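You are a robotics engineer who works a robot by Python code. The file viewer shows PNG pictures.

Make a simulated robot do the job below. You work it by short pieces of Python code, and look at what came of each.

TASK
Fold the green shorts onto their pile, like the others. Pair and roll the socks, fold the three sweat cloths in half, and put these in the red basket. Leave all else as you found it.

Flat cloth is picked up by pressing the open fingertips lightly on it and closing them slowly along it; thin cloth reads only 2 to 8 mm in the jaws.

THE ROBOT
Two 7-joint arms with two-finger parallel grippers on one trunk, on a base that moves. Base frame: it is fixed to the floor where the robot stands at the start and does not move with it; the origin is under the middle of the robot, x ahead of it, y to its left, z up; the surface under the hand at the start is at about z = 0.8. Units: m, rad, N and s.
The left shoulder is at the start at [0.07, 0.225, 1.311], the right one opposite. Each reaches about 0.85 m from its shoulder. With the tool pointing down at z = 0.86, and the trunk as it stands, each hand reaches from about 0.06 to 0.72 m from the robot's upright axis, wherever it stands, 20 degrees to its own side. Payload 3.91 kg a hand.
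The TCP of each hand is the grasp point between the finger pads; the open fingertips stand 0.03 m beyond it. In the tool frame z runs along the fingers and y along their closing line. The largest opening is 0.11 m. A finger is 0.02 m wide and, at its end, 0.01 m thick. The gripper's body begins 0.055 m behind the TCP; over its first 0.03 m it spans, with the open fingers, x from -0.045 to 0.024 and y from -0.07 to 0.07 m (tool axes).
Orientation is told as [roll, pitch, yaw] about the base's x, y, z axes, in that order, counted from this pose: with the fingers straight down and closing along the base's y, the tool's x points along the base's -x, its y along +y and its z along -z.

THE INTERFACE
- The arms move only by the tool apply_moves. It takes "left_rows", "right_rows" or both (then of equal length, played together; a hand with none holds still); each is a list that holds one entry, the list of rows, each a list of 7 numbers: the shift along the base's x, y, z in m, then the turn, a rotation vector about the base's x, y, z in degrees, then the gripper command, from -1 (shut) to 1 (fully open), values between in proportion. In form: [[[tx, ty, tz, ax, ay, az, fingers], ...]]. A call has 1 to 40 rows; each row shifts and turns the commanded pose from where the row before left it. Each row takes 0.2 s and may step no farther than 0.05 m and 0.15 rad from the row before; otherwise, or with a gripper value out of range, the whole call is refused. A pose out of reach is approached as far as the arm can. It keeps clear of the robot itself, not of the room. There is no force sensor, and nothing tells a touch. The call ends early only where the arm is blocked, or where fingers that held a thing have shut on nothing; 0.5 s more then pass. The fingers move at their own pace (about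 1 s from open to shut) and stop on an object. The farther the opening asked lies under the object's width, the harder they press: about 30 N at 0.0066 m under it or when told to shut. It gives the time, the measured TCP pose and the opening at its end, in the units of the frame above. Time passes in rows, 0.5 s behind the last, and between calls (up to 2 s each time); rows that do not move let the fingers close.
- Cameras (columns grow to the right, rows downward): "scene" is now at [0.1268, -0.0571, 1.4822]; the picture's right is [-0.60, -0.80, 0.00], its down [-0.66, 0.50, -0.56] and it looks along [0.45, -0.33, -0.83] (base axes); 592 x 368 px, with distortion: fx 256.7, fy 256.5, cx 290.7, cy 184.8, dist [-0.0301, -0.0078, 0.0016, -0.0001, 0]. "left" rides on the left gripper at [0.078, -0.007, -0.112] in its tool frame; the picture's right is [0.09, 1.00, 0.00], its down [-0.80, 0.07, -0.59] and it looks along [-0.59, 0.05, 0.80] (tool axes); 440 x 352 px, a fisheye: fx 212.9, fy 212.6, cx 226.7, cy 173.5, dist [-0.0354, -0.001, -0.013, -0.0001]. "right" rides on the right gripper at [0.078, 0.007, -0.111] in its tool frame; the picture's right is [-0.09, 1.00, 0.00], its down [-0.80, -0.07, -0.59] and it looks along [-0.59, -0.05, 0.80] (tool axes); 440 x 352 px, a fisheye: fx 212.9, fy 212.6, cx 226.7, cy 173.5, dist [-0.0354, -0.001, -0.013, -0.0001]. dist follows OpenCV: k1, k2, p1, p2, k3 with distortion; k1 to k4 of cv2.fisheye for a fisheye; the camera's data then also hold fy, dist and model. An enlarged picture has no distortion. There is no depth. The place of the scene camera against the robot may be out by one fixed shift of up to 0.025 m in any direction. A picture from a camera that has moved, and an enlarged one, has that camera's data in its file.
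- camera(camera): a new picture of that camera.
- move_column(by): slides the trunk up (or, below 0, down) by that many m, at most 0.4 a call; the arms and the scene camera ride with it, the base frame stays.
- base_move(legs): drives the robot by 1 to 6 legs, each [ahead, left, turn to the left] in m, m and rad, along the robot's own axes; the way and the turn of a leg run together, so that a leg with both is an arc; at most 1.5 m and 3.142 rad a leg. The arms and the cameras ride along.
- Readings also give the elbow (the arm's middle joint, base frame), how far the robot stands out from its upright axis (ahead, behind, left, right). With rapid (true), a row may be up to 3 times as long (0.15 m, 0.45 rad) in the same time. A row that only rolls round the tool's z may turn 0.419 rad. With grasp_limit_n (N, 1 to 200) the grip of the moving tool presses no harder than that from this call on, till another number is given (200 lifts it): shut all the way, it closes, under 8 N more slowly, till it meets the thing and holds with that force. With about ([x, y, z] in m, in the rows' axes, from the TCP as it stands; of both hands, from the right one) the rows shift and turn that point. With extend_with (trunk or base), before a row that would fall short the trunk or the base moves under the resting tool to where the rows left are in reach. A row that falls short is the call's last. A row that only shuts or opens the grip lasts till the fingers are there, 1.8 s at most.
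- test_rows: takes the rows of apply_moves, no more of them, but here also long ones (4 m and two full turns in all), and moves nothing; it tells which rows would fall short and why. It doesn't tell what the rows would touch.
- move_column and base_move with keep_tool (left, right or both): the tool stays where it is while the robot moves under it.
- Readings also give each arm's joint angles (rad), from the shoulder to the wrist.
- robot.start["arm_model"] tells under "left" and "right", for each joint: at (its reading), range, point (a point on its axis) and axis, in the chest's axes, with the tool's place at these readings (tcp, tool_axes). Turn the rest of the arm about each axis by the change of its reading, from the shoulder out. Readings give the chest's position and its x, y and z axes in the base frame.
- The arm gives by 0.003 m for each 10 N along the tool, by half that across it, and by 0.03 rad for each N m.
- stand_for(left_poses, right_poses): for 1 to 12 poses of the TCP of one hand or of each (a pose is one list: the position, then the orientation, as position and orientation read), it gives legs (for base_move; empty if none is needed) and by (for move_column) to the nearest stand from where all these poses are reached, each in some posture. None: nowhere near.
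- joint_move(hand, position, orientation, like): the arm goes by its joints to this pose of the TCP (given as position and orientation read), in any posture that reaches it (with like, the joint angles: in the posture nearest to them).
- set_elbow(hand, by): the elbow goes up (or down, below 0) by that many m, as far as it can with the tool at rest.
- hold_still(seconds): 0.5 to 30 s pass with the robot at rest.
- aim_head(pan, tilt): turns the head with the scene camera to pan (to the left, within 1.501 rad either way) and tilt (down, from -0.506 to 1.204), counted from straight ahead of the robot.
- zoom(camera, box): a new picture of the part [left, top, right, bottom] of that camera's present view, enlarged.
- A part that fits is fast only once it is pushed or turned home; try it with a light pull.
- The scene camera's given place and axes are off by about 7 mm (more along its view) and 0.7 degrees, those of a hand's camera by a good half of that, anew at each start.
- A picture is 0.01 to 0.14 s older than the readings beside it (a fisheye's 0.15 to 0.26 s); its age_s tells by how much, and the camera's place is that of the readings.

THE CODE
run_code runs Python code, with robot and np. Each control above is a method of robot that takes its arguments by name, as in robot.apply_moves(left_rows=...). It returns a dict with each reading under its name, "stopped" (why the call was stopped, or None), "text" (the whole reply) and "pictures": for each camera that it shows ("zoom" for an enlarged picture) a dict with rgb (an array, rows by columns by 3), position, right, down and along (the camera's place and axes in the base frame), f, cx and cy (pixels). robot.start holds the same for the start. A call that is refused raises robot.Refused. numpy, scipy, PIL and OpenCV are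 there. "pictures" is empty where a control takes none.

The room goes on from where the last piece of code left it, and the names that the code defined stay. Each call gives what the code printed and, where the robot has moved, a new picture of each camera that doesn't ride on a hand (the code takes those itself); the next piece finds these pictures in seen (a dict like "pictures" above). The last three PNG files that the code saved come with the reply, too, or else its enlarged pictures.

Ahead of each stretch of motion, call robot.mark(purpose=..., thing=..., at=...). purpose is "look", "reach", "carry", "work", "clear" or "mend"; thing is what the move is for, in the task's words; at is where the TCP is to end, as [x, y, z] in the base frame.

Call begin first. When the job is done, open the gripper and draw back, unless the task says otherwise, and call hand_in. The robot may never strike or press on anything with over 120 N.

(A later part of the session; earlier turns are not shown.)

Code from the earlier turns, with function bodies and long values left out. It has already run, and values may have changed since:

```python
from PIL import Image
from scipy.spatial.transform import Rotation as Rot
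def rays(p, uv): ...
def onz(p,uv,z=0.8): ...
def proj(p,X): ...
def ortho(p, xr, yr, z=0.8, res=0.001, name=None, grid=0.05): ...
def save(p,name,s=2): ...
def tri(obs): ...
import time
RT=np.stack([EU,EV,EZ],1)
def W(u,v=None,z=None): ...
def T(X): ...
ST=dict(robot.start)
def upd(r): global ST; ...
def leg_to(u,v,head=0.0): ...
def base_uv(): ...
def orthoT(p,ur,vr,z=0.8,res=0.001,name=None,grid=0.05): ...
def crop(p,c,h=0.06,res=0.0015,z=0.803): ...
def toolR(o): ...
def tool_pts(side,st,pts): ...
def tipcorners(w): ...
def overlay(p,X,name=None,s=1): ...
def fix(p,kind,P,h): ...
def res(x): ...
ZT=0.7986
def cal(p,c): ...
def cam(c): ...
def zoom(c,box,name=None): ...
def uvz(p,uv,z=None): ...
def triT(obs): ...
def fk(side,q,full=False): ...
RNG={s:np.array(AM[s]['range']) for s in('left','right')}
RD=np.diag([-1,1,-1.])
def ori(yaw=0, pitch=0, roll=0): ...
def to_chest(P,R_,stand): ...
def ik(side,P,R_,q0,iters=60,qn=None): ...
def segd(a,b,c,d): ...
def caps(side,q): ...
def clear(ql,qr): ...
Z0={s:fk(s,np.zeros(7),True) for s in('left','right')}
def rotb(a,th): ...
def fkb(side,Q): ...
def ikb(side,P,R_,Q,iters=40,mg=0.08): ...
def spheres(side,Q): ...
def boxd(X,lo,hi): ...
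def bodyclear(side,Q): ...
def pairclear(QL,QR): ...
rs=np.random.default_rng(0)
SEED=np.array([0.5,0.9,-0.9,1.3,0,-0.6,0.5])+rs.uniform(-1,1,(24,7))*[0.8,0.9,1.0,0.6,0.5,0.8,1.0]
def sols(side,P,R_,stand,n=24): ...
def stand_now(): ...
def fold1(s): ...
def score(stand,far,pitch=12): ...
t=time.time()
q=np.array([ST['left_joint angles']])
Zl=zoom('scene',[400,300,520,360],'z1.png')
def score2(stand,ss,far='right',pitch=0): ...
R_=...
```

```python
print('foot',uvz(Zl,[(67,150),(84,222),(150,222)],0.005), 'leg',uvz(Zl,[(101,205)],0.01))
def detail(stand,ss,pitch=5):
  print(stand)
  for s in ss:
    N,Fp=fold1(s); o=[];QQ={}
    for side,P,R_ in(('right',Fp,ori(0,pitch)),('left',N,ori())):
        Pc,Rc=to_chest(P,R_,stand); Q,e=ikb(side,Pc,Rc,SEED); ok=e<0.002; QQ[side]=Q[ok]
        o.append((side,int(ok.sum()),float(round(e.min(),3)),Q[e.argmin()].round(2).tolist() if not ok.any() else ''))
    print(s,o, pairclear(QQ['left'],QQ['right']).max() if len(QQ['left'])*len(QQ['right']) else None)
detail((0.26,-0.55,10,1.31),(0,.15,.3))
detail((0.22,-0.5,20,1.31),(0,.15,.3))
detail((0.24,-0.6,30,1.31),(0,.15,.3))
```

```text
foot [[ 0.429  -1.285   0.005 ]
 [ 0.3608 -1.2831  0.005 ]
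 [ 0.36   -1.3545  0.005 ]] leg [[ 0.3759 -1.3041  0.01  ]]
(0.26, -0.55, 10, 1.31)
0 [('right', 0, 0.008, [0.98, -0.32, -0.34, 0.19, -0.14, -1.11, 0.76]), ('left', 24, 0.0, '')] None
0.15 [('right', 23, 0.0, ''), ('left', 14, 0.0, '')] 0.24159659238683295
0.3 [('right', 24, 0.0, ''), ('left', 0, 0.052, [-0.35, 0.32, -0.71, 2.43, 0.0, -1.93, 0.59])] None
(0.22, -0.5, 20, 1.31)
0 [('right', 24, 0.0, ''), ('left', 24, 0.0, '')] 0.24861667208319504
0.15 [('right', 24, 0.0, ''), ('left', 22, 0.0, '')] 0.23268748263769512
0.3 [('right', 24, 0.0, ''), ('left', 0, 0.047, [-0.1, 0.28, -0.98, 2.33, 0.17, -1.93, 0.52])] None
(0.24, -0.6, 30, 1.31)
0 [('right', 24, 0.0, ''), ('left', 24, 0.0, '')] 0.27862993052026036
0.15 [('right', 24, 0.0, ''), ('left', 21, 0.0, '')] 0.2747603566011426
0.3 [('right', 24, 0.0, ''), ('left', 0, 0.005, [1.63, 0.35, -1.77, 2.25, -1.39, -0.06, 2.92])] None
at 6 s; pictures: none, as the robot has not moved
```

```python
from scipy.spatial.transform import Slerp
from scipy.interpolate import PchipInterpolator
def meas(side): return T(ST[side+'_position']), RT.T@toolR(ST[side+'_orientation'])
CMD={}; GW={'left':0.11,'right':0.11}
def sync(*sides):
    for s in sides or('left','right'): CMD[s]=meas(s)
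sync()
def ypr(R_):
    a=Rot.from_matrix(R_@RD).as_euler('ZYX',degrees=True); return np.array([a[0],-a[1],a[2]]).round(1)
def show():
    for s in('left','right'):
        P,R_=meas(s); print(s,'tcp',P.round(4),'tip',(P+0.03*R_[:,2]).round(4),'ypr',ypr(R_),'w',ST[s+'_width'],'err',(P-CMD[s][0]).round(4),'q',np.round(ST[s+'_joint angles'],2).tolist())
    print('stand',np.round(stand_now(),3),'t',ST['clock'])
def tip2tcp(P,R_): return np.array(P,float)-0.03*R_[:,2]
def path(side,keys):
    """keys: (nrows, tip position or None, R or None, width or None); returns list of (tcp,R,w)"""
    P,R_=CMD[side]; Ps=[P+0.03*R_[:,2]];Rs=[R_];ws=[GW[side]];ts=[0]
    for n,p,r_,w in keys:
        ts.append(ts[-1]+n); Ps.append(Ps[-1] if p is None else np.array(p,float)); Rs.append(Rs[-1] if r_ is None else r_); ws.append(ws[-1] if w is None else w)
    tt=np.arange(1,ts[-1]+1); PP=PchipInterpolator(ts,np.array(Ps))(tt); RR=Slerp(ts,Rot.from_matrix(np.array(Rs)))(tt).as_matrix(); ww=np.interp(tt,ts,ws)
    return [(tip2tcp(p,r_),r_,w) for p,r_,w in zip(PP,RR,ww)]
def rows_of(side,pl):
    P,R_=CMD[side]; out=[]
    for p,r_,w in pl:
        if w<0.0125: w=0
        out.append([*map(float,W(p-P)),*map(float,np.degrees(W(Rot.from_matrix(r_@R_.T).as_rotvec()))),float(np.clip(2*w/0.11-1,-1,1))]); P,R_=p,r_
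    return out
def go(left=None,right=None,test=False,quiet=False,**kw):
    pl={s:path(s,k) for s,k in(('left',left),('right',right)) if k}
    n=max(len(p) for p in pl.values())
    for s in pl: pl[s]+= [pl[s][-1]]*(n-len(pl[s]))
    rw={s+'_rows':[rows_of(s,pl[s])] for s in pl}
    for k,v in rw.items():
        a=np.array(v[0]); mx=np.linalg.norm(a[:,:3],axis=1).max(); mr=np.radians(np.linalg.norm(a[:,3:6],axis=1).max())
        if test or ((mx>0.05 or mr>0.15) and not kw.get('rapid')): print(k,len(a),'max step %.3f m %.3f rad'%(mx,mr))
    t=robot.test_rows(**rw)['text']
    if test: print(t); return 'short' not in t
    if 'would fall short' in t and not kw.pop('force',False): raise RuntimeError(t)
    kw.pop('force',None)
    r=upd(robot.apply_moves(**rw,**kw))
    for s in pl: CMD[s]=pl[s][-1][:2]; GW[s]=pl[s][-1][2]
    if r.get('stopped'): sync(*pl)
    if not quiet: show()
    return r
def mark(purpose,thing,at): robot.mark(purpose=purpose,thing=thing,at=[float(x) for x in W(at)])
def drive(u,v,h=0,**kw):
    r=upd(robot.base_move(legs=[leg_to(u,v,np.radians(h))],**kw)); sync(); show(); return r
def rpy(R_): return Rot.from_matrix(RT@R_@RD).as_euler('xyz').tolist()
def jmove(side,tip,R_,like=None):
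    kw={} if like is None else {'like':[float(x) for x in like]}
    r=upd(robot.joint_move(hand=side,position=W(tip2tcp(tip,R_)).tolist(),orientation=rpy(R_),**kw)); sync(side); show(); return r
def follow(side,poses,q0):
    """offline: follow (tip,R,stand) poses from q0 with least joint motion"""
    Q=np.atleast_2d(q0).copy(); out=[]; em=np.zeros(len(Q))
    for tip,R_,stand in poses:
        Pc,Rc=to_chest(tip2tcp(tip,R_),R_,stand); Q,e=ikb(side,Pc,Rc,Q,iters=15,mg=0.03); out.append(Q); em=np.maximum(em,e)
    return np.array(out),em
def margin(side,Q): return np.minimum(Q-RNG[side][:,0],RNG[side][:,1]-Q).min(-1)
def ride(P,R_,s0,s1):
    A=Rot.from_euler('z',s1[2]-s0[2],degrees=True).as_matrix()
    return A@(np.array(P)-[s0[0],s0[1],0])+[s1[0],s1[1],0],A@R_
def interp(keys,n=4):
    out=[keys[0]]
    for (p0,r0,s0),(p1,r1,s1) in zip(keys,keys[1:]):
        if s0!=s1: out.append((p1,r1,s1)); continue
        sl=Slerp([0,1],Rot.from_matrix(np.array([r0,r1])))
        for a in np.arange(1,n+1)/n: out.append((np.array(p0)*(1-a)+np.array(p1)*a,sl(a).as_matrix(),s0))
    return out
def bestq(side,poses,top=4):
    Q0=sols(side,tip2tcp(*poses[0][:2]),poses[0][1],poses[0][2])
    if len(Q0)==0: print('no start'); return None
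    QQ,em=follow(side,poses,Q0); mg=margin(side,QQ).min(0); bc=np.array([bodyclear(side,q) for q in QQ]).min(0)
    sc=np.minimum(mg,0.4)+5*np.minimum(bc,0.06)-50*em; o=np.argsort(-sc)
    for i in o[:top]: print(side,'err %.3f margin %.2f body %.3f'%(em[i],mg[i],bc[i]),QQ[0,i].round(2),QQ[-1,i].round(2),'elbow',fk(side,QQ[0,i],True)[2][3].round(2))
    return QQ[:,o[0]]
sA=(0.21,-0.52,20,1.31); sB=(0.22,-0.90,35,1.31)
n1=(np.array([0.475,-0.44,0.98]),ori(0,25,0)); f1=(np.array([0.89,-0.505,0.92]),ori(0,10,0))
n2=ride(*n1,sA,sB); f2=ride(*f1,sA,sB); print(n2[0],f2[0])
KL=[([.465,-.31,.87],ori(),sA),([.465,-.31,.8],ori(),sA),(*n1,sA),(*n2,sB),([.465,-.87,.815],ori(0,0,25),sB),([.465,-.92,.87],ori(0,0,25),sB)]
KR=[([.885,-.43,.87],ori(0,10),sA),([.885,-.43,.8],ori(0,10),sA),(*f1,sA),(*f2,sB),([.885,-.755,.815],ori(0,5,25),sB),([.885,-.79,.87],ori(0,5,25),sB)]
QL=bestq('left',interp(KL)); QR=bestq('right',interp(KR))
print(np.diag(pairclear(QL,QR)).round(2))
```

```text
[ 0.4553 -0.7541  0.98  ] [ 0.8729 -0.7095  0.92  ]
left err 0.025 margin 0.03 body -0.018 [-0.32  0.17 -0.44  2.17  0.05 -1.82  0.07] [ 0.29 -0.24 -1.61  1.46  0.12 -1.98  0.83] elbow [-0.01  0.27 -0.29]
left err 0.025 margin 0.03 body -0.019 [-0.33  0.14 -0.4   2.17 -0.03 -1.82  0.11] [ 0.29 -0.24 -1.61  1.46  0.12 -1.98  0.83] elbow [-0.01  0.26 -0.29]
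left err 0.025 margin 0.03 body -0.019 [-0.31  0.19 -0.46  2.17  0.1  -1.82  0.04] [ 0.29 -0.24 -1.61  1.46  0.12 -1.98  0.83] elbow [-0.01  0.27 -0.29]
left err 0.025 margin 0.03 body -0.020 [-0.36  0.05 -0.32  2.17 -0.26 -1.82  0.22] [ 0.29 -0.24 -1.61  1.46  0.12 -1.98  0.83] elbow [-0.02  0.24 -0.29]
right err 0.000 margin 0.35 body 0.031 [ 0.74  0.   -0.22  0.86 -0.47 -1.43  0.99] [ 0.52 -0.05  0.68  1.2  -0.92 -1.47  0.91] elbow [ 0.28 -0.22 -0.21]
right err 0.000 margin 0.33 body 0.033 [ 0.77  0.02 -0.24  0.83 -0.59 -1.4   1.12] [ 0.53  0.03  0.62  1.13 -1.13 -1.39  1.15] elbow [ 0.29 -0.22 -0.2 ]
right err 0.000 margin 0.29 body 0.024 [ 0.72 -0.02 -0.21  0.89 -0.33 -1.44  0.86] [ 0.51 -0.11  0.69  1.25 -0.7  -1.5   0.69] elbow [ 0.28 -0.21 -0.21]
right err 0.000 margin 0.26 body 0.019 [ 0.71 -0.03 -0.21  0.9  -0.22 -1.45  0.76] [ 0.5  -0.14  0.68  1.28 -0.54 -1.52  0.53] elbow [ 0.28 -0.21 -0.21]
[ 0.22  0.23  0.23  0.23  0.23  0.22  0.18  0.14  0.11  0.11  0.08  0.05
  0.01 -0.01 -0.02 -0.02 -0.02 -0.03]
at 6 s; pictures: none, as the robot has not moved
```

```python
def plan1(x):
    ua,va,ha,ub,vb,hb,zc,pn0,pn1,pn2,pf,rn=x
    sA=(ua,va,ha,zc); sB=(ub,vb,hb,zc)
    def sym(u,z):
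        p=np.array([u,-0.5,z])
        for k in range(6):
            q=ride(p,np.eye(3),sA,sB)[0]; p[1]+=-0.601-(p[1]+q[1])/2; p[0]+=u-(p[0]+q[0])/2
        return p
    pn=sym(0.465,0); pf_=sym(0.885,0)
    pn[2]=0.8+min(0.18,np.sqrt(max(0.26**2-(pn[1]+.601)**2,0))); pf_[2]=0.8+min(0.12,np.sqrt(max(0.15**2-(pf_[1]+.601)**2,0)))
    dy=-(hb-ha)/2
    n1=(pn,ori(dy,pn1,0)); f1=(pf_,ori(dy,pf,0)); n2=ride(*n1,sA,sB); f2=ride(*f1,sA,sB)
    KL=[([.465,-.31,.85],ori(0,pn0),sA),([.465,-.31,.8],ori(0,pn0),sA),(*n1,sA),(*n2,sB),([.465,-.87,.815],ori(0,pn2,rn),sB),([.465,-.91,.84],ori(0,pn2,rn),sB)]
    KR=[([.885,-.43,.85],ori(0,pf),sA),([.885,-.43,.8],ori(0,pf),sA),(*f1,sA),(*f2,sB),([.885,-.755,.815],ori(0,pf,20),sB),([.885,-.79,.84],ori(0,pf,20),sB)]
    return KL,KR
def evalarm(side,poses):
    Pc,Rc=to_chest(tip2tcp(*poses[0][:2]),poses[0][1],poses[0][2]); Q0,e=ikb(side,Pc,Rc,SEED[:8],iters=25)
    QQ,em=follow(side,poses,Q0); mg=margin(side,QQ).min(0); bc=np.array([bodyclear(side,q) for q in QQ]).min(0)
    sc=np.minimum(mg,0.25)+5*np.minimum(bc,0.05)-20*em; i=sc.argmax(); return sc[i],QQ[:,i]
def cost1(x):
    KL,KR=plan1(x); a,QL=evalarm('left',interp(KL,2)); b,QR=evalarm('right',interp(KR,2))
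    pc=np.diag(pairclear(QL,QR)).min(); leg=np.hypot(x[3]-.38,x[4]+1.30)
    return a+b+5*min(pc,0.07)+10*min(leg-0.36,0)+5*min(KR[2][0][2]-0.89,0)+5*min(KL[2][0][2]-0.95,0)-0.004*(abs(x[7])+x[10])+0.005*x[11],(a,b,pc,leg)
x=np.array([0.21,-0.5,15,0.22,-0.97,38,1.33,0,25,5,10,15.]); sg=np.array([.02,.03,4,.02,.02,4,.02,3,5,5,3,4])
lo=[0.1,-.8,-10,0.1,-1.1,0,1.2,-10,0,-10,0,0];hi=[0.29,-.3,45,.29,-.8,55,1.43,12,40,30,20,30]
c,info=cost1(x); t=time.time(); print(c,info)
while time.time()-t<80:
    y=np.clip(x+sg*rs.normal(size=12)*(rs.random(12)<0.4),lo,hi); cy,iy=cost1(y)
    if cy>c: x,c,info=y,cy,iy
print(c,info,x.round(3)); X1=x
KL,KR=plan1(x); QL=bestq('left',interp(KL)); QR=bestq('right',interp(KR)); print([k[0] for k in KL],[k[0] for k in KR])
```

```text
0.3386143940420902 (np.float64(0.026421636369683806), np.float64(0.33491145678841533), np.float64(-0.011543739823201789), np.float64(0.36674241641784505))
1.2696392590954204 (np.float64(0.44908478854700107), np.float64(0.49999999990016947), np.float64(0.17606169204660077), np.float64(0.38182592653439706)) [ 0.175 -0.437 19.877  0.149 -0.996 45.267  1.369 -0.152 20.437 30.
 19.67   9.969]
left err 0.000 margin 0.38 body 0.040 [-0.17  0.08 -0.56  1.81 -0.44 -1.63  0.66] [ 0.58  0.09 -1.83  1.58  0.01 -1.26  1.14] elbow [ 0.03  0.24 -0.3 ]
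left err 0.000 margin 0.38 body 0.040 [-0.17  0.09 -0.58  1.81 -0.35 -1.63  0.59] [ 0.56  0.09 -1.82  1.58  0.07 -1.26  1.07] elbow [ 0.03  0.24 -0.3 ]
left err 0.000 margin 0.37 body 0.040 [-0.17  0.07 -0.54  1.8  -0.51 -1.63  0.71] [ 0.6   0.09 -1.83  1.58 -0.04 -1.26  1.2 ] elbow [ 0.03  0.24 -0.3 ]
left err 0.000 margin 0.38 body 0.039 [-0.17  0.1  -0.61  1.82 -0.25 -1.63  0.52] [ 0.53  0.1  -1.81  1.58  0.14 -1.25  0.99] elbow [ 0.03  0.25 -0.3 ]
right err 0.000 margin 0.42 body 0.049 [ 0.73  0.25 -0.55  0.76 -0.58 -0.97  1.25] [ 0.58  0.45 -0.24  0.76 -0.62 -0.65  1.36] elbow [ 0.27 -0.29 -0.21]
right err 0.000 margin 0.39 body 0.050 [ 0.77  0.28 -0.65  0.74 -0.65 -0.91  1.38] [ 0.62  0.5  -0.38  0.75 -0.65 -0.58  1.49] elbow [ 0.28 -0.29 -0.2 ]
right err 0.000 margin 0.43 body 0.048 [ 0.69  0.23 -0.48  0.78 -0.51 -1.01  1.15] [ 0.56  0.41 -0.15  0.77 -0.58 -0.7   1.26] elbow [ 0.27 -0.28 -0.21]
right err 0.000 margin 0.44 body 0.047 [ 0.68  0.22 -0.45  0.8  -0.47 -1.03  1.1 ] [ 0.55  0.39 -0.09  0.78 -0.56 -0.72  1.2 ] elbow [ 0.27 -0.28 -0.22]
[[0.465, -0.31, 0.85], [0.465, -0.31, 0.8], array([ 0.5039, -0.3899,  0.9518]), array([ 0.4261, -0.8121,  0.9518]), [0.465, -0.87, 0.815], [0.465, -0.91, 0.84]] [[0.885, -0.43, 0.85], [0.885, -0.43, 0.8], array([ 0.9239, -0.4845,  0.8945]), array([ 0.8461, -0.7174,  0.8945]), [0.885, -0.755, 0.815], [0.885, -0.79, 0.84]]
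at 6 s; pictures: none, as the robot has not moved
```

```python
def cost2(x):
    KL,KR=plan1(x); c,info=cost1(x)
    return c-15*abs(KL[2][0][0]-KL[3][0][0])-0.01*max(x[10]-10,0)-0.002*abs(x[9]),info
x=X1.copy(); x[0]=0.17;x[3]=0.22; c,info=cost2(x); t=time.time()
while time.time()-t<90:
    y=np.clip(x+sg*rs.normal(size=12)*(rs.random(12)<0.4)*rs.choice([0.3,1]),lo,hi)
    KL,KR=plan1(y); y[3]+=KL[2][0][0]-KL[3][0][0]
    cy,iy=cost2(y)
    if cy>c: x,c,info=y,cy,iy
print(c,info,x.round(3)); X1=x
KL,KR=plan1(x); QL=bestq('left',interp(KL)); QR=bestq('right',interp(KR)); print([k[0] for k in KL],[k[0] for k in KR])
```

```text
1.262817691511302 (np.float64(0.3996277784780662), np.float64(0.498927491114647), np.float64(0.07776098637710009), np.float64(0.36509349173031924)) [ 0.175 -0.43  23.934  0.22  -0.972 49.033  1.365  1.016 10.081 18.315
  7.436 16.941]
left err 0.000 margin 0.25 body 0.030 [-0.11  0.11 -0.75  1.79 -0.07 -1.62  0.4 ] [ 0.44  0.02 -1.83  1.61  0.02 -1.55  1.02] elbow [ 0.05  0.25 -0.3 ]
left err 0.000 margin 0.25 body 0.029 [-0.11  0.11 -0.77  1.79  0.01 -1.62  0.34] [ 0.44  0.02 -1.85  1.61  0.09 -1.55  0.96] elbow [ 0.05  0.25 -0.3 ]
left err 0.000 margin 0.25 body 0.030 [-0.12  0.1  -0.71  1.79 -0.22 -1.62  0.51] [ 0.44  0.02 -1.81  1.61 -0.13 -1.55  1.13] elbow [ 0.05  0.24 -0.3 ]
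left err 0.000 margin 0.25 body 0.029 [-0.12  0.09 -0.7   1.79 -0.22 -1.62  0.52] [ 0.44  0.02 -1.81  1.61 -0.13 -1.55  1.14] elbow [ 0.05  0.24 -0.3 ]
right err 0.000 margin 0.30 body 0.048 [ 0.7   0.15 -0.05  0.7  -0.35 -1.26  0.71] [ 0.34  0.1   0.57  1.14 -0.6  -1.2   0.85] elbow [ 0.27 -0.27 -0.21]
right err 0.000 margin 0.29 body 0.049 [ 0.71  0.16 -0.07  0.69 -0.39 -1.25  0.75] [ 0.33  0.13  0.54  1.13 -0.66 -1.18  0.92] elbow [ 0.27 -0.27 -0.21]
right err 0.000 margin 0.33 body 0.039 [ 0.68  0.11 -0.01  0.72 -0.18 -1.28  0.54] [ 0.36  0.01  0.63  1.18 -0.37 -1.25  0.57] elbow [ 0.27 -0.26 -0.22]
right err 0.000 margin 0.34 body 0.037 [ 0.67  0.1   0.    0.73 -0.14 -1.29  0.49] [ 0.36 -0.01  0.65  1.18 -0.31 -1.26  0.5 ] elbow [ 0.27 -0.25 -0.22]
[[0.465, -0.31, 0.85], [0.465, -0.31, 0.8], array([ 0.465 , -0.3893,  0.951 ]), array([ 0.465 , -0.8127,  0.951 ]), [0.465, -0.87, 0.815], [0.465, -0.91, 0.84]] [[0.885, -0.43, 0.85], [0.885, -0.43, 0.8], array([ 0.885 , -0.4828,  0.8924]), array([ 0.885 , -0.7192,  0.8924]), [0.885, -0.755, 0.815], [0.885, -0.79, 0.84]]
at 6 s; pictures: none, as the robot has not moved
```

```python
mark('reach','green shorts',[0.465,-0.31,0.9])
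r=upd(robot.move_column(by=0.055))
drive(0.175,-0.43,24)
sA=stand_now()
for side,K in(('left',KL),('right',KR)):
    P,R_=meas(side)
    K2=[(P+.03*R_[:,2],R_,sA)]+[(k[0],k[1],sA if k[2][2]<30 else k[2]) for k in K]
    QQ,em=follow(side,interp(K2,6),ST[side+'_joint angles']); print(side,em,margin(side,QQ).min(),min(bodyclear(side,q)[0] for q in QQ)); print(QQ[::6,0].round(2))
go(left=[(10,[.465,-.31,.86],ori(),0.055)],right=[(14,[.885,-.43,.86],ori(0,8),0.055)],test=True)
S=cam('scene'); save(S,'s.png'); orthoT(S,(0.3,1.1),(-1.1,0),z=ZT+0.004,name='a.png')
```

```text
left tcp [ 0.5857 -0.2652  0.9818] tip [ 0.5856 -0.2652  0.9518] ypr [24.1 -0.2  0. ] w 0.1099 err [0. 0. 0.] q [0.23, -0.1, -0.62, 1.64, 0.17, -1.89, 0.47]
right tcp [ 0.7273 -0.747   1.078 ] tip [ 0.7272 -0.747   1.048 ] ypr [24.2 -0.2 -0. ] w 0.1099 err [0. 0. 0.] q [-0.39, 2.35, -0.43, 1.85, -0.51, 0.47, 2.12]
stand [ 0.175 -0.434 24.207  1.365] t 9.7
left [0.] 0.11955553371700867 0.010992571874735554
[[ 0.24 -0.11 -0.61  1.62  0.17 -1.89  0.46]
 [-0.11  0.12 -0.77  1.79  0.04 -1.62  0.31]
 [-0.11  0.1  -0.76  1.64  0.04 -1.48  0.31]
 [ 0.01  0.13 -1.04  2.02  0.02 -1.75  0.38]
 [ 0.4   0.17 -1.69  1.69  0.08 -1.48  0.83]
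 [ 0.44  0.04 -1.85  1.61  0.13 -1.53  0.92]]
right [0.1927] 0.029999999999999805 0.09898294758786845
[[-0.43  2.35 -0.4   1.83 -0.51  0.48  2.12]
 [-1.12  2.54  0.32  1.6  -0.36  0.14  2.97]
 [-1.12  2.54  0.38  1.64 -0.51  0.09  2.97]
 [-1.12  2.54  0.34  1.51 -0.5   0.21  2.97]
 [-1.12  2.36  0.07  1.57  0.03  0.16  2.97]
 [-1.12  2.28  0.07  1.59  0.03  0.14  2.97]]
left_rows 14 max step 0.016 m 0.042 rad
right_rows 14 max step 0.029 m 0.032 rad
right hand would fall short: row 9, 10, 11, 12, 13, 14 (row 9: joint 1, 2 at its end (1 is at the shoulder); short by 0.025 m and 0.035 rad; another posture of the arm reaches the last pose; with extend_with the robot looks for a place from which the rows are in reach)
at 10 s; pictures: scene, s.png, a.png
```

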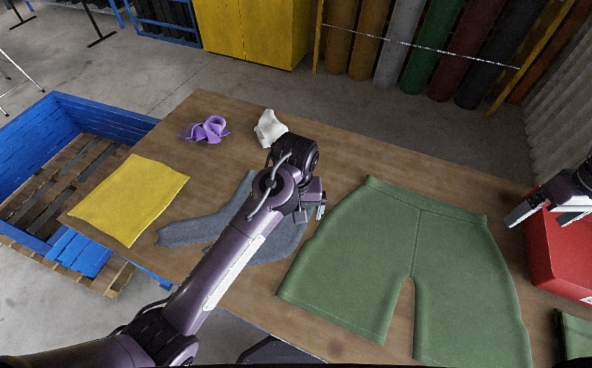

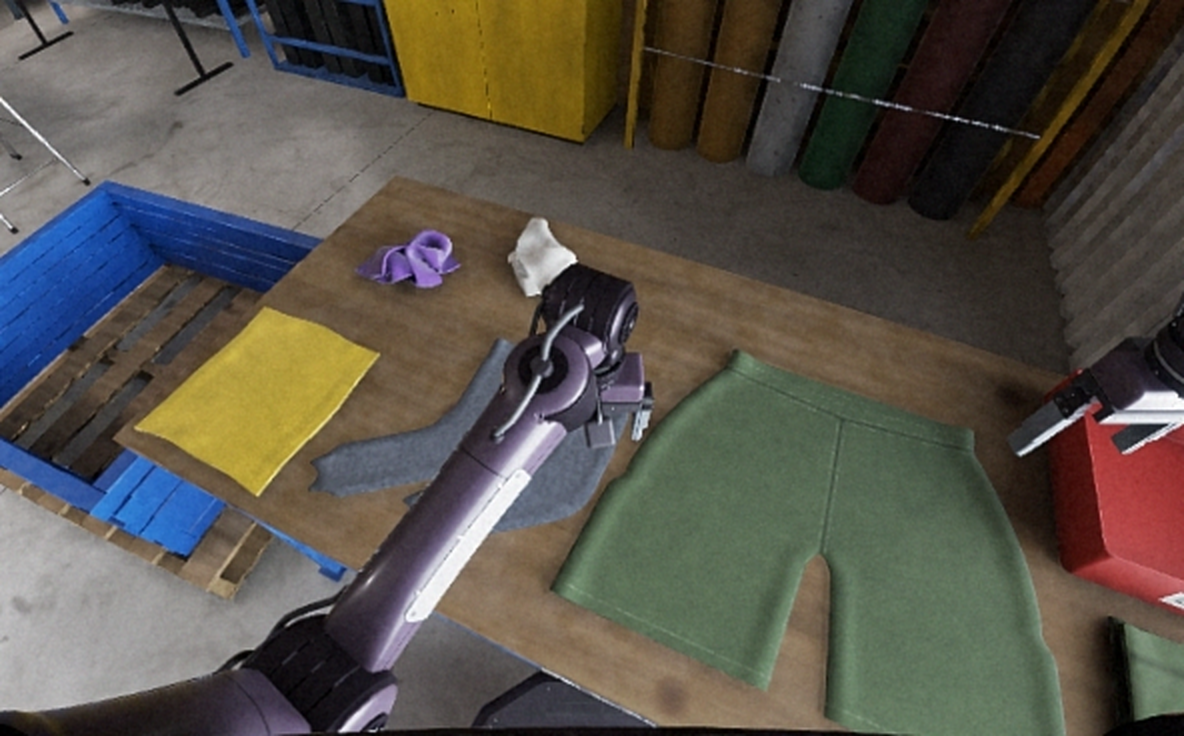

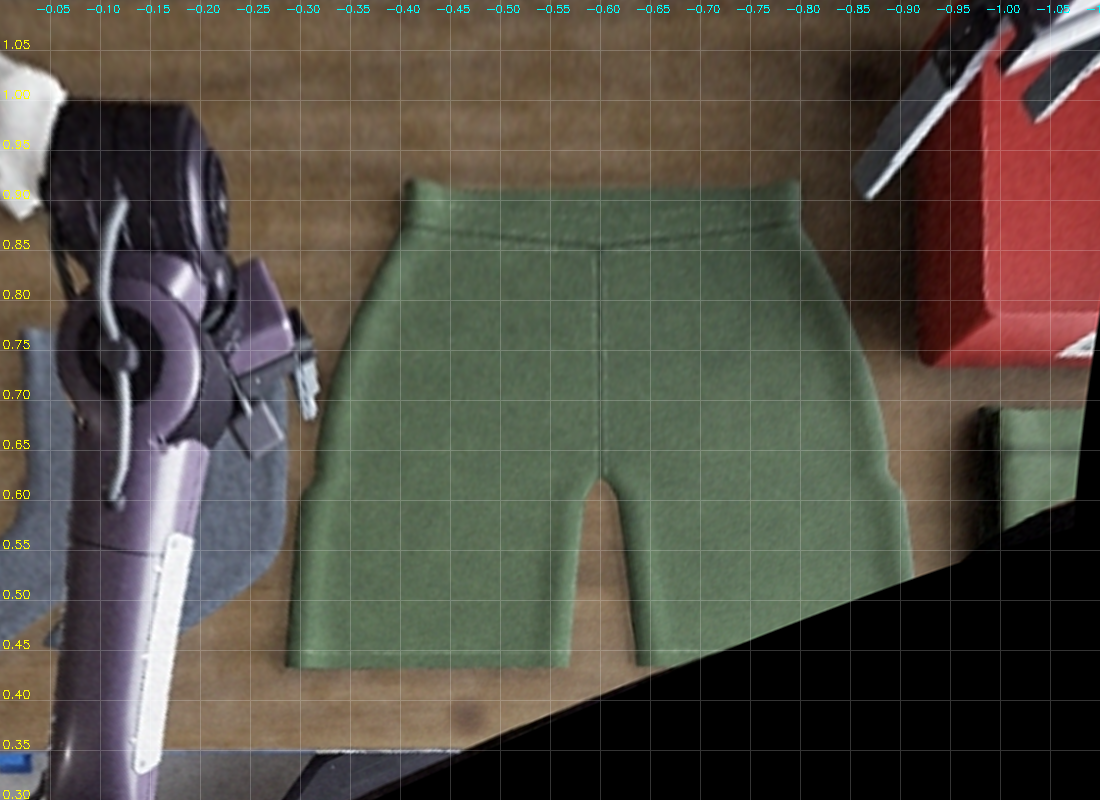

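```python
mark('reach','green shorts',[0.88,-0.425,0.9])
jmove('right',[.88,-.425,.87],ori(0,8),like=[0.7,0.15,-0.05,0.7,-0.35,-1.26,0.71])
mark('reach','green shorts',[0.465,-0.31,0.86])
go(left=[(8,[.465,-.31,.825],ori(),0.055)],right=[(8,[.883,-.425,.825],ori(0,8),0.055)])
def hands(name='h.png',s=1.6):
    a,b=cam('left'),cam('right')
    Image.fromarray(np.hstack([a['rgb'][::-1,::-1],b['rgb'][::-1,::-1]])).resize((int(880*s),int(352*s)),Image.LANCZOS).save(name); return a,b
La,Ra=hands()
a=orthoT(La,(0.38,0.58),(-0.42,-0.2),z=ZT+0.004,res=0.0005); b=orthoT(Ra,(0.78,0.98),(-0.53,-0.31),z=ZT+0.004,res=0.0005)
Image.fromarray(np.hstack([a[:400],b[:400]])).save('a.png')
```

```text
left tcp [ 0.586  -0.2667  0.9822] tip [ 0.5859 -0.2667  0.9522] ypr [24.1 -0.2  0.1] w 0.1099 err [ 0.0004 -0.0016  0.0004] q [0.23, -0.1, -0.63, 1.64, 0.17, -1.9, 0.47]
right tcp [ 0.8769 -0.4262  0.8983] tip [ 0.8811 -0.4262  0.8686] ypr [0.  8.2 0. ] w 0.1099 err [0. 0. 0.] q [0.64, 0.16, -0.04, 0.86, -0.47, -1.34, 0.83]
stand [ 0.175 -0.434 24.092  1.365] t 14.6
left tcp [ 0.4646 -0.3104  0.8555] tip [ 0.4645 -0.3103  0.8255] ypr [ 0.  -0.1  0.2] w 0.0551 err [-0.0004 -0.0004  0.0005] q [-0.1, 0.11, -0.78, 1.73, 0.04, -1.57, 0.32]
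right tcp [ 0.8779 -0.4238  0.8569] tip [ 0.8821 -0.4237  0.8272] ypr [-0.2  8.   0.3] w 0.0548 err [-0.0009  0.0012  0.0022] q [0.7, 0.16, -0.11, 0.65, -0.38, -1.18, 0.78]
stand [ 0.175 -0.434 24.092  1.365] t 17.4
at 17 s; pictures: scene, h.png, a.png
```

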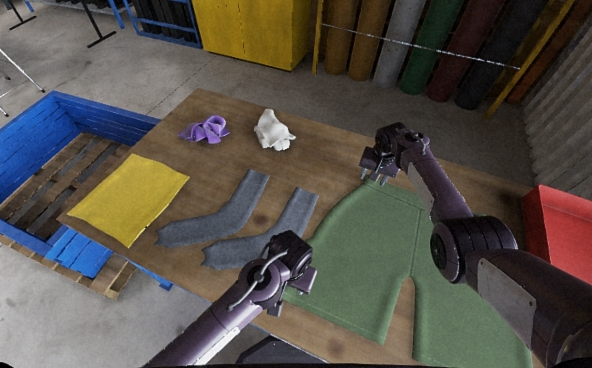

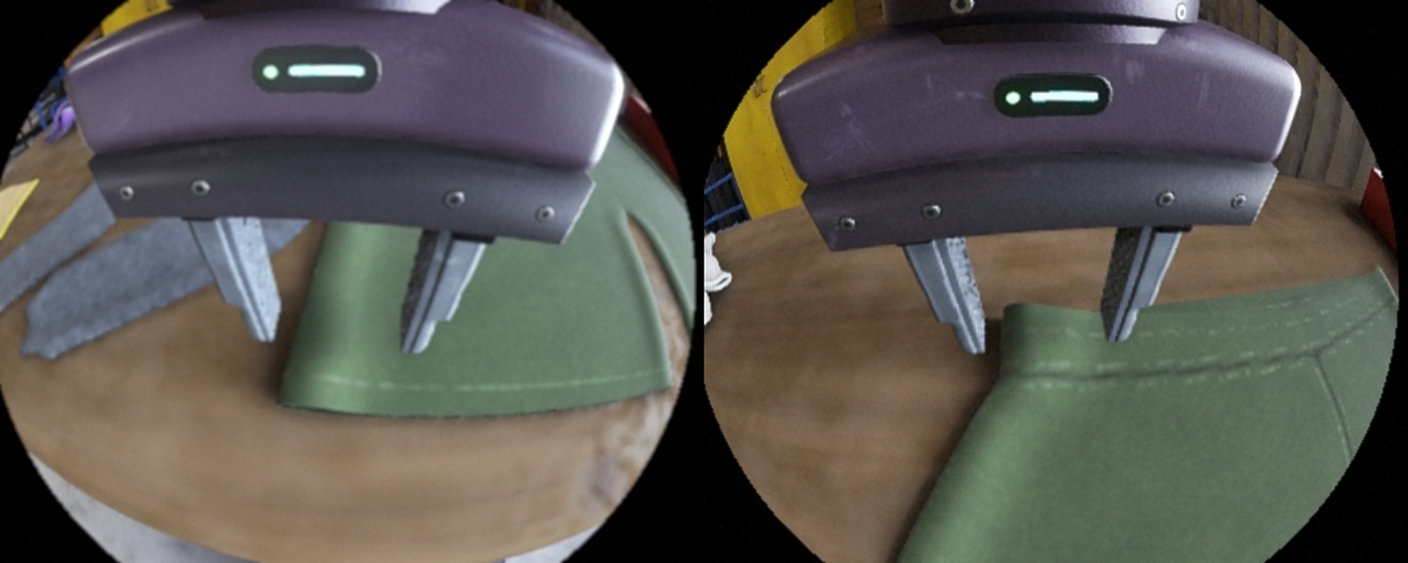

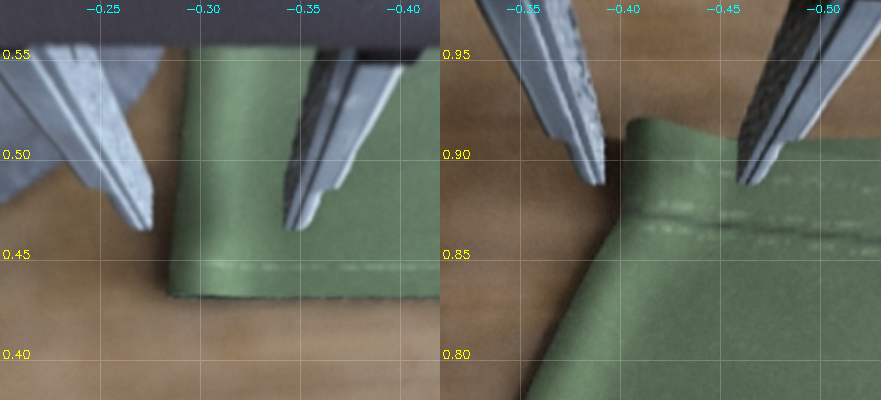

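```python
mark('reach','green shorts',[0.465,-0.31,0.829])
go(left=[(4,[.465,-.31,.7985],None,None)],right=[(4,[.883,-.425,.7995],None,None)])
La,Ra=hands()
```

```text
left tcp [ 0.4654 -0.3103  0.8321] tip [ 0.4655 -0.3104  0.8021] ypr [-0.1  0.1 -0.1] w 0.0548 err [ 0.0004 -0.0003  0.0036] q [-0.1, 0.1, -0.76, 1.65, 0.04, -1.5, 0.31]
right tcp [ 0.8778 -0.423   0.8341] tip [ 0.882  -0.423   0.8044] ypr [-0.1  8.1  0.1] w 0.0548 err [-0.001   0.002   0.0049] q [0.76, 0.14, -0.15, 0.48, -0.32, -1.08, 0.74]
stand [ 0.175 -0.434 24.092  1.365] t 18.6
at 19 s; pictures: scene, h.png
```

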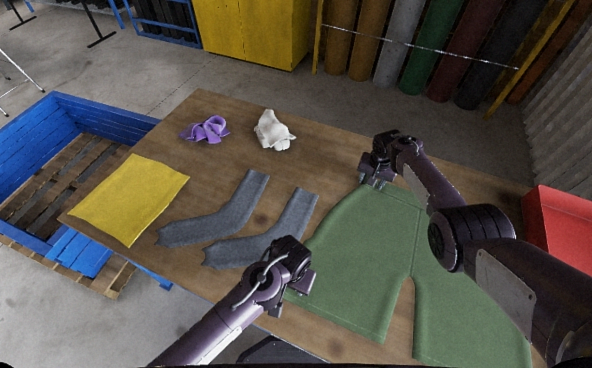

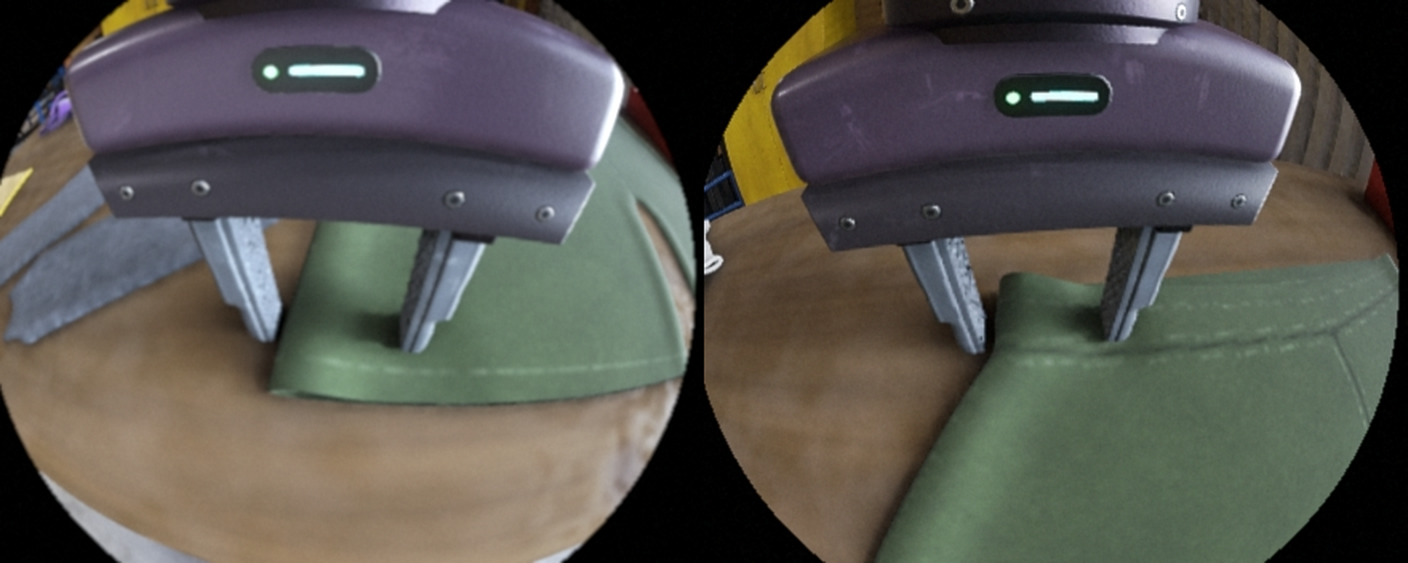

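```python
mark('reach','green shorts',[0.465,-0.33,0.829])
go(left=[(1,None,None,0.049),(6,[.465,-.328,.7985],None,0.014),(1,[.465,-.331,.7985],None,0),(2,None,None,0)],
   right=[(1,None,None,0.049),(6,[.883,-.443,.7995],None,0.014),(1,[.883,-.446,.7995],None,0),(2,None,None,0)])
La,Ra=hands()
```

```text
left tcp [ 0.4661 -0.3313  0.8323] tip [ 0.4663 -0.3312  0.8023] ypr [0.2 0.4 0.1] w 0.0059 err [ 0.0011 -0.0003  0.0038] q [-0.08, 0.09, -0.83, 1.63, 0.07, -1.5, 0.35]
right tcp [ 0.8781 -0.444   0.8345] tip [ 0.8822 -0.4441  0.8048] ypr [-0.   7.9 -0.1] w 0.005 err [-0.0007  0.002   0.0053] q [0.72, 0.18, -0.12, 0.55, -0.36, -1.1, 0.74]
stand [ 0.175 -0.434 24.092  1.365] t 21.9
at 22 s; pictures: scene, h.png
```

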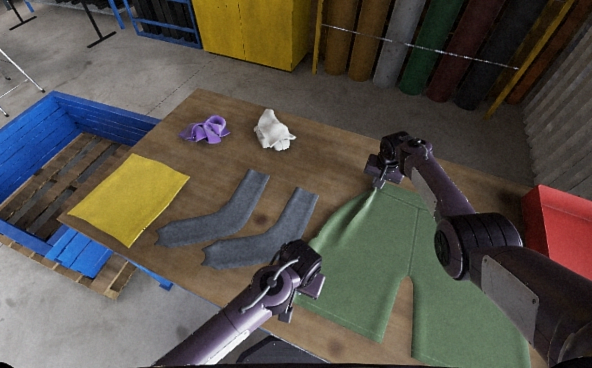

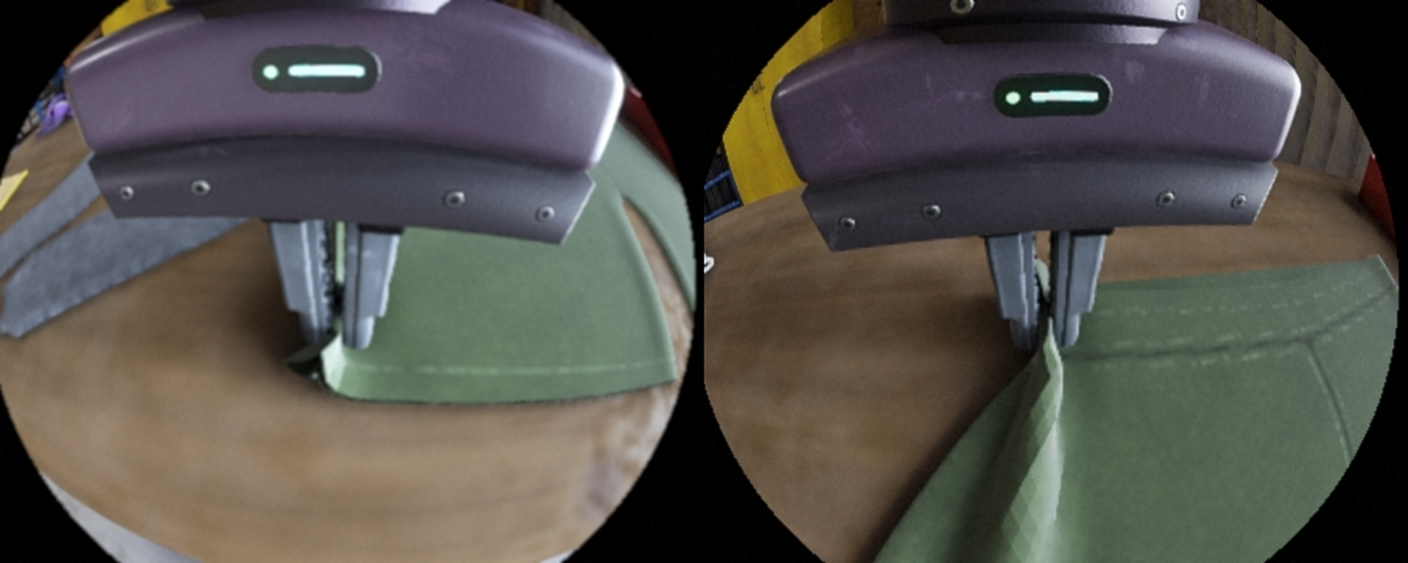

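```python
mark('work','green shorts',[0.465,-0.39,0.98])
go(left=[(4,[.465,-.35,.87],ori(-5,4),None),(4,[.466,-.392,.95],ori(-12,10),None)],right=[(4,[.883,-.457,.84],ori(-5,8),None),(4,[.882,-.485,.89],ori(-12,8),None)])
La,Ra=hands(); S=cam('scene'); save(S,'s.png')
sA=stand_now(); sB=(0.22,-0.972,49.0,sA[3])
for s in('left','right'):
    P,R_=meas(s); print(ride(P+.03*R_[:,2],R_,sA,sB)[0])
```

```text
left tcp [ 0.4601 -0.3916  0.9799] tip [ 0.4651 -0.3927  0.9503] ypr [-11.8   9.8  -0.2] w 0.0036 err [-0.0008 -0.0007  0.0004] q [0.02, 0.13, -1.06, 2.02, 0.03, -1.76, 0.42]
right tcp [ 0.8769 -0.4829  0.9214] tip [ 0.8808 -0.4837  0.8917] ypr [-12.    7.7   0.1] w 0.005 err [-0.001   0.0012  0.0017] q [0.56, 0.19, 0.1, 1.02, -0.44, -1.46, 0.9]
stand [ 0.175 -0.434 24.092  1.365] t 24.6
[ 0.4661 -0.8124  0.9503]
[ 0.8815 -0.7198  0.8917]
at 25 s; pictures: scene, h.png, s.png
```

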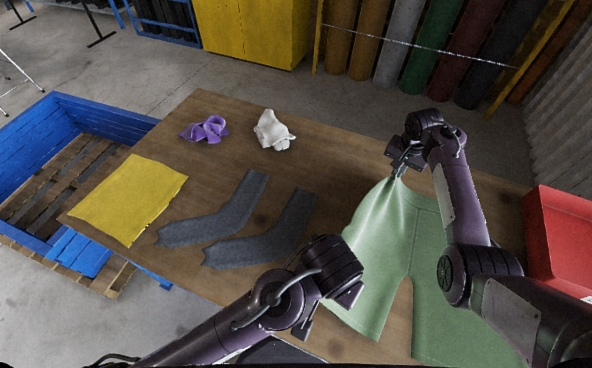

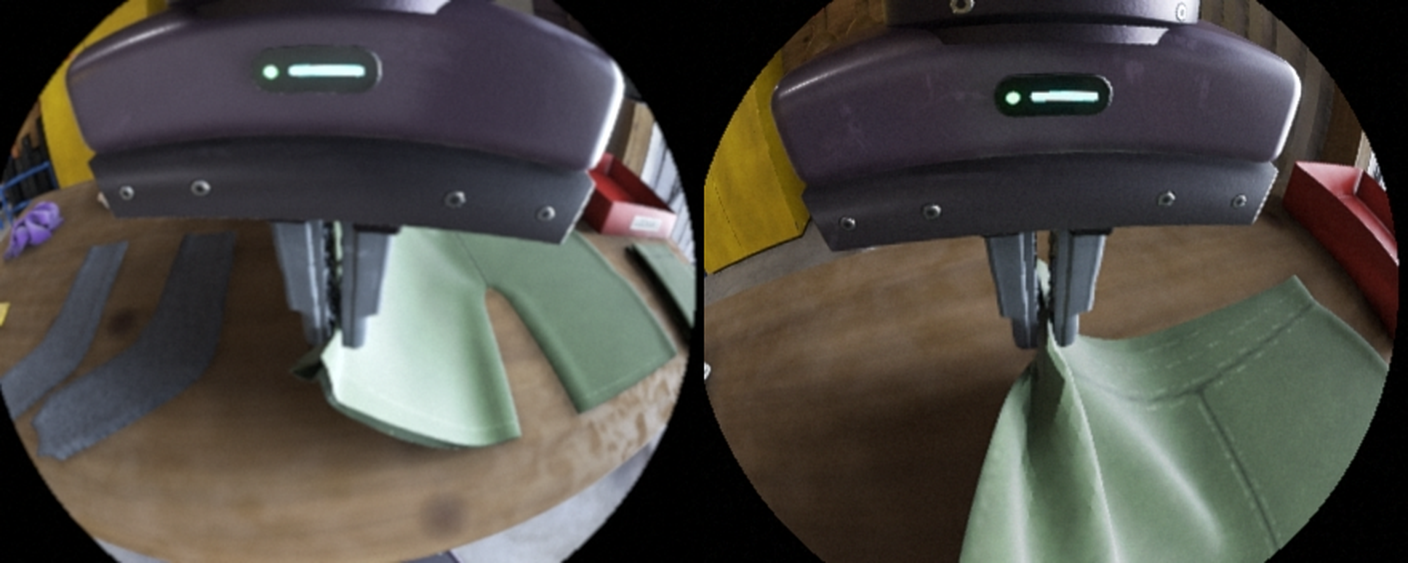

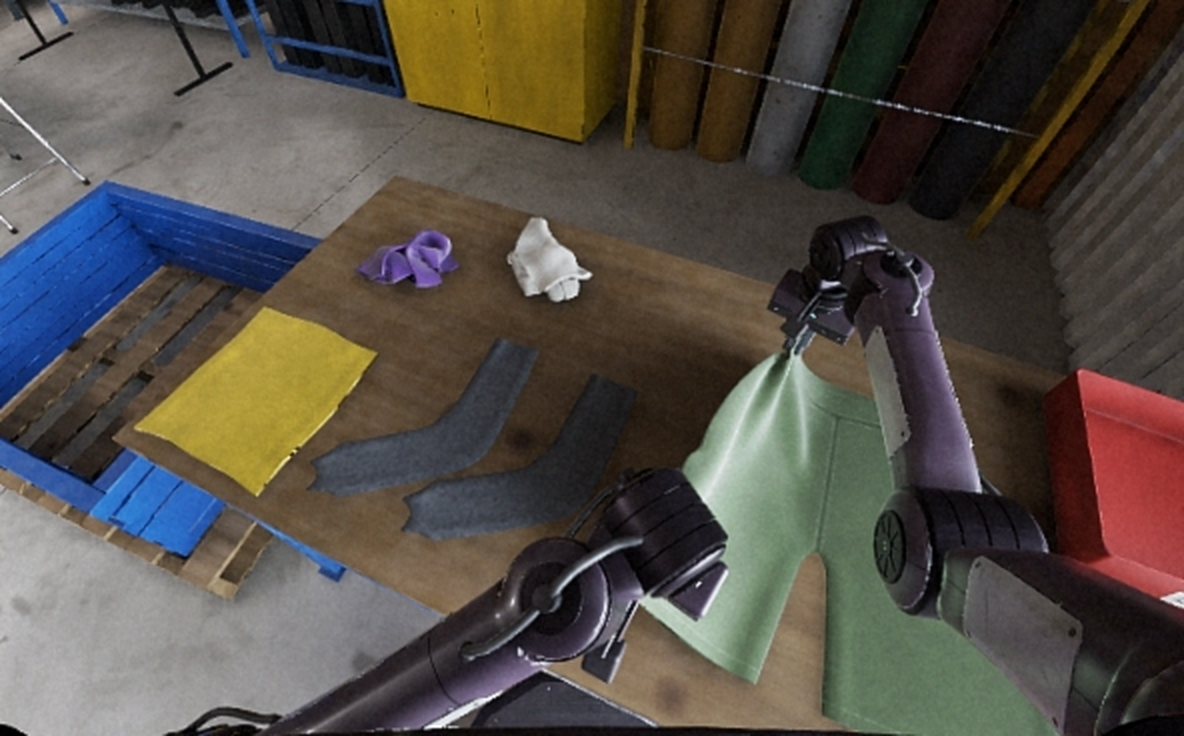

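```python
mark('work','green shorts',[0.465,-0.81,0.98])
drive(0.22,-0.972,49)
La,Ra=hands(); S=cam('scene'); save(S,'s.png')
```

```text
left tcp [ 0.4626 -0.8047  0.9806] tip [ 0.4677 -0.8034  0.9511] ypr [13.2 10.1  0.1] w 0.0036 err [0. 0. 0.] q [0.02, 0.14, -1.07, 2.03, 0.03, -1.76, 0.42]
right tcp [ 0.8791 -0.7114  0.9215] tip [ 0.883  -0.7104  0.8918] ypr [12.9  7.7  0.1] w 0.005 err [0. 0. 0.] q [0.56, 0.19, 0.1, 1.03, -0.44, -1.46, 0.9]
stand [ 0.222 -0.962 49.016  1.365] t 28.8
at 29 s; pictures: scene, h.png, s.png
```

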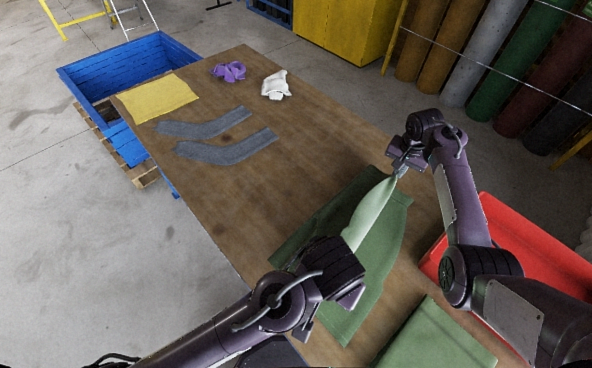

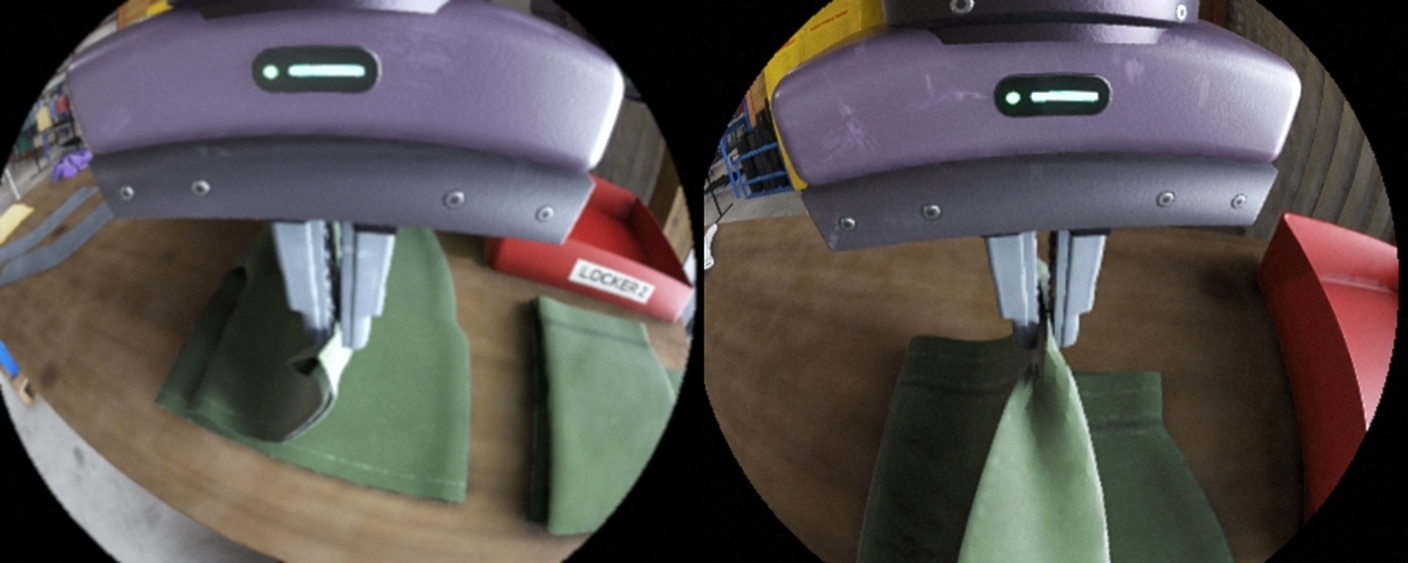

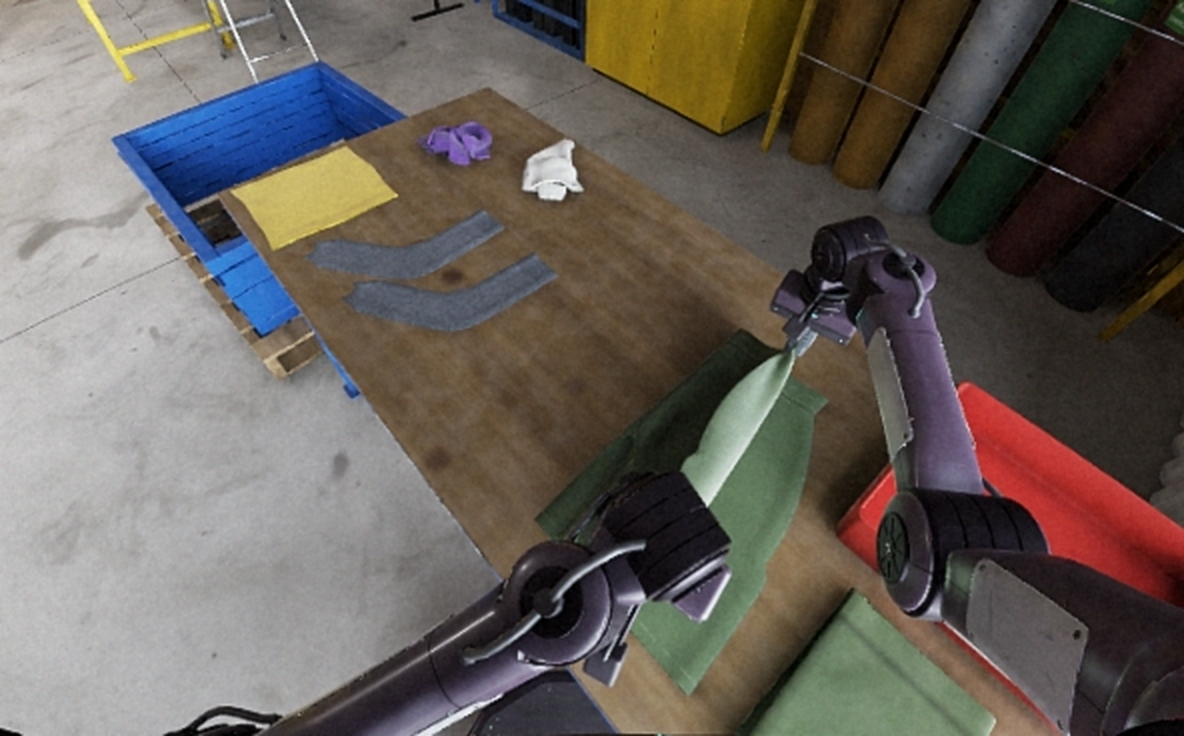

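```python
a=orthoT(La,(0.35,1.0),(-1.0,-0.45),z=ZT+0.004,res=0.001); b=orthoT(S,(0.35,1.0),(-1.0,-0.45),z=ZT+0.004,res=0.001)
Image.fromarray(np.hstack([a,b])).save('a.png')
orthoT(Ra,(0.45,1.0),(-1.0,-0.45),z=ZT+0.004,res=0.001,name='b.png')
zoom('scene',[255,150,425,290],'z1.png')
```

```text
at 29 s; pictures: a.png, b.png, z1.png
```

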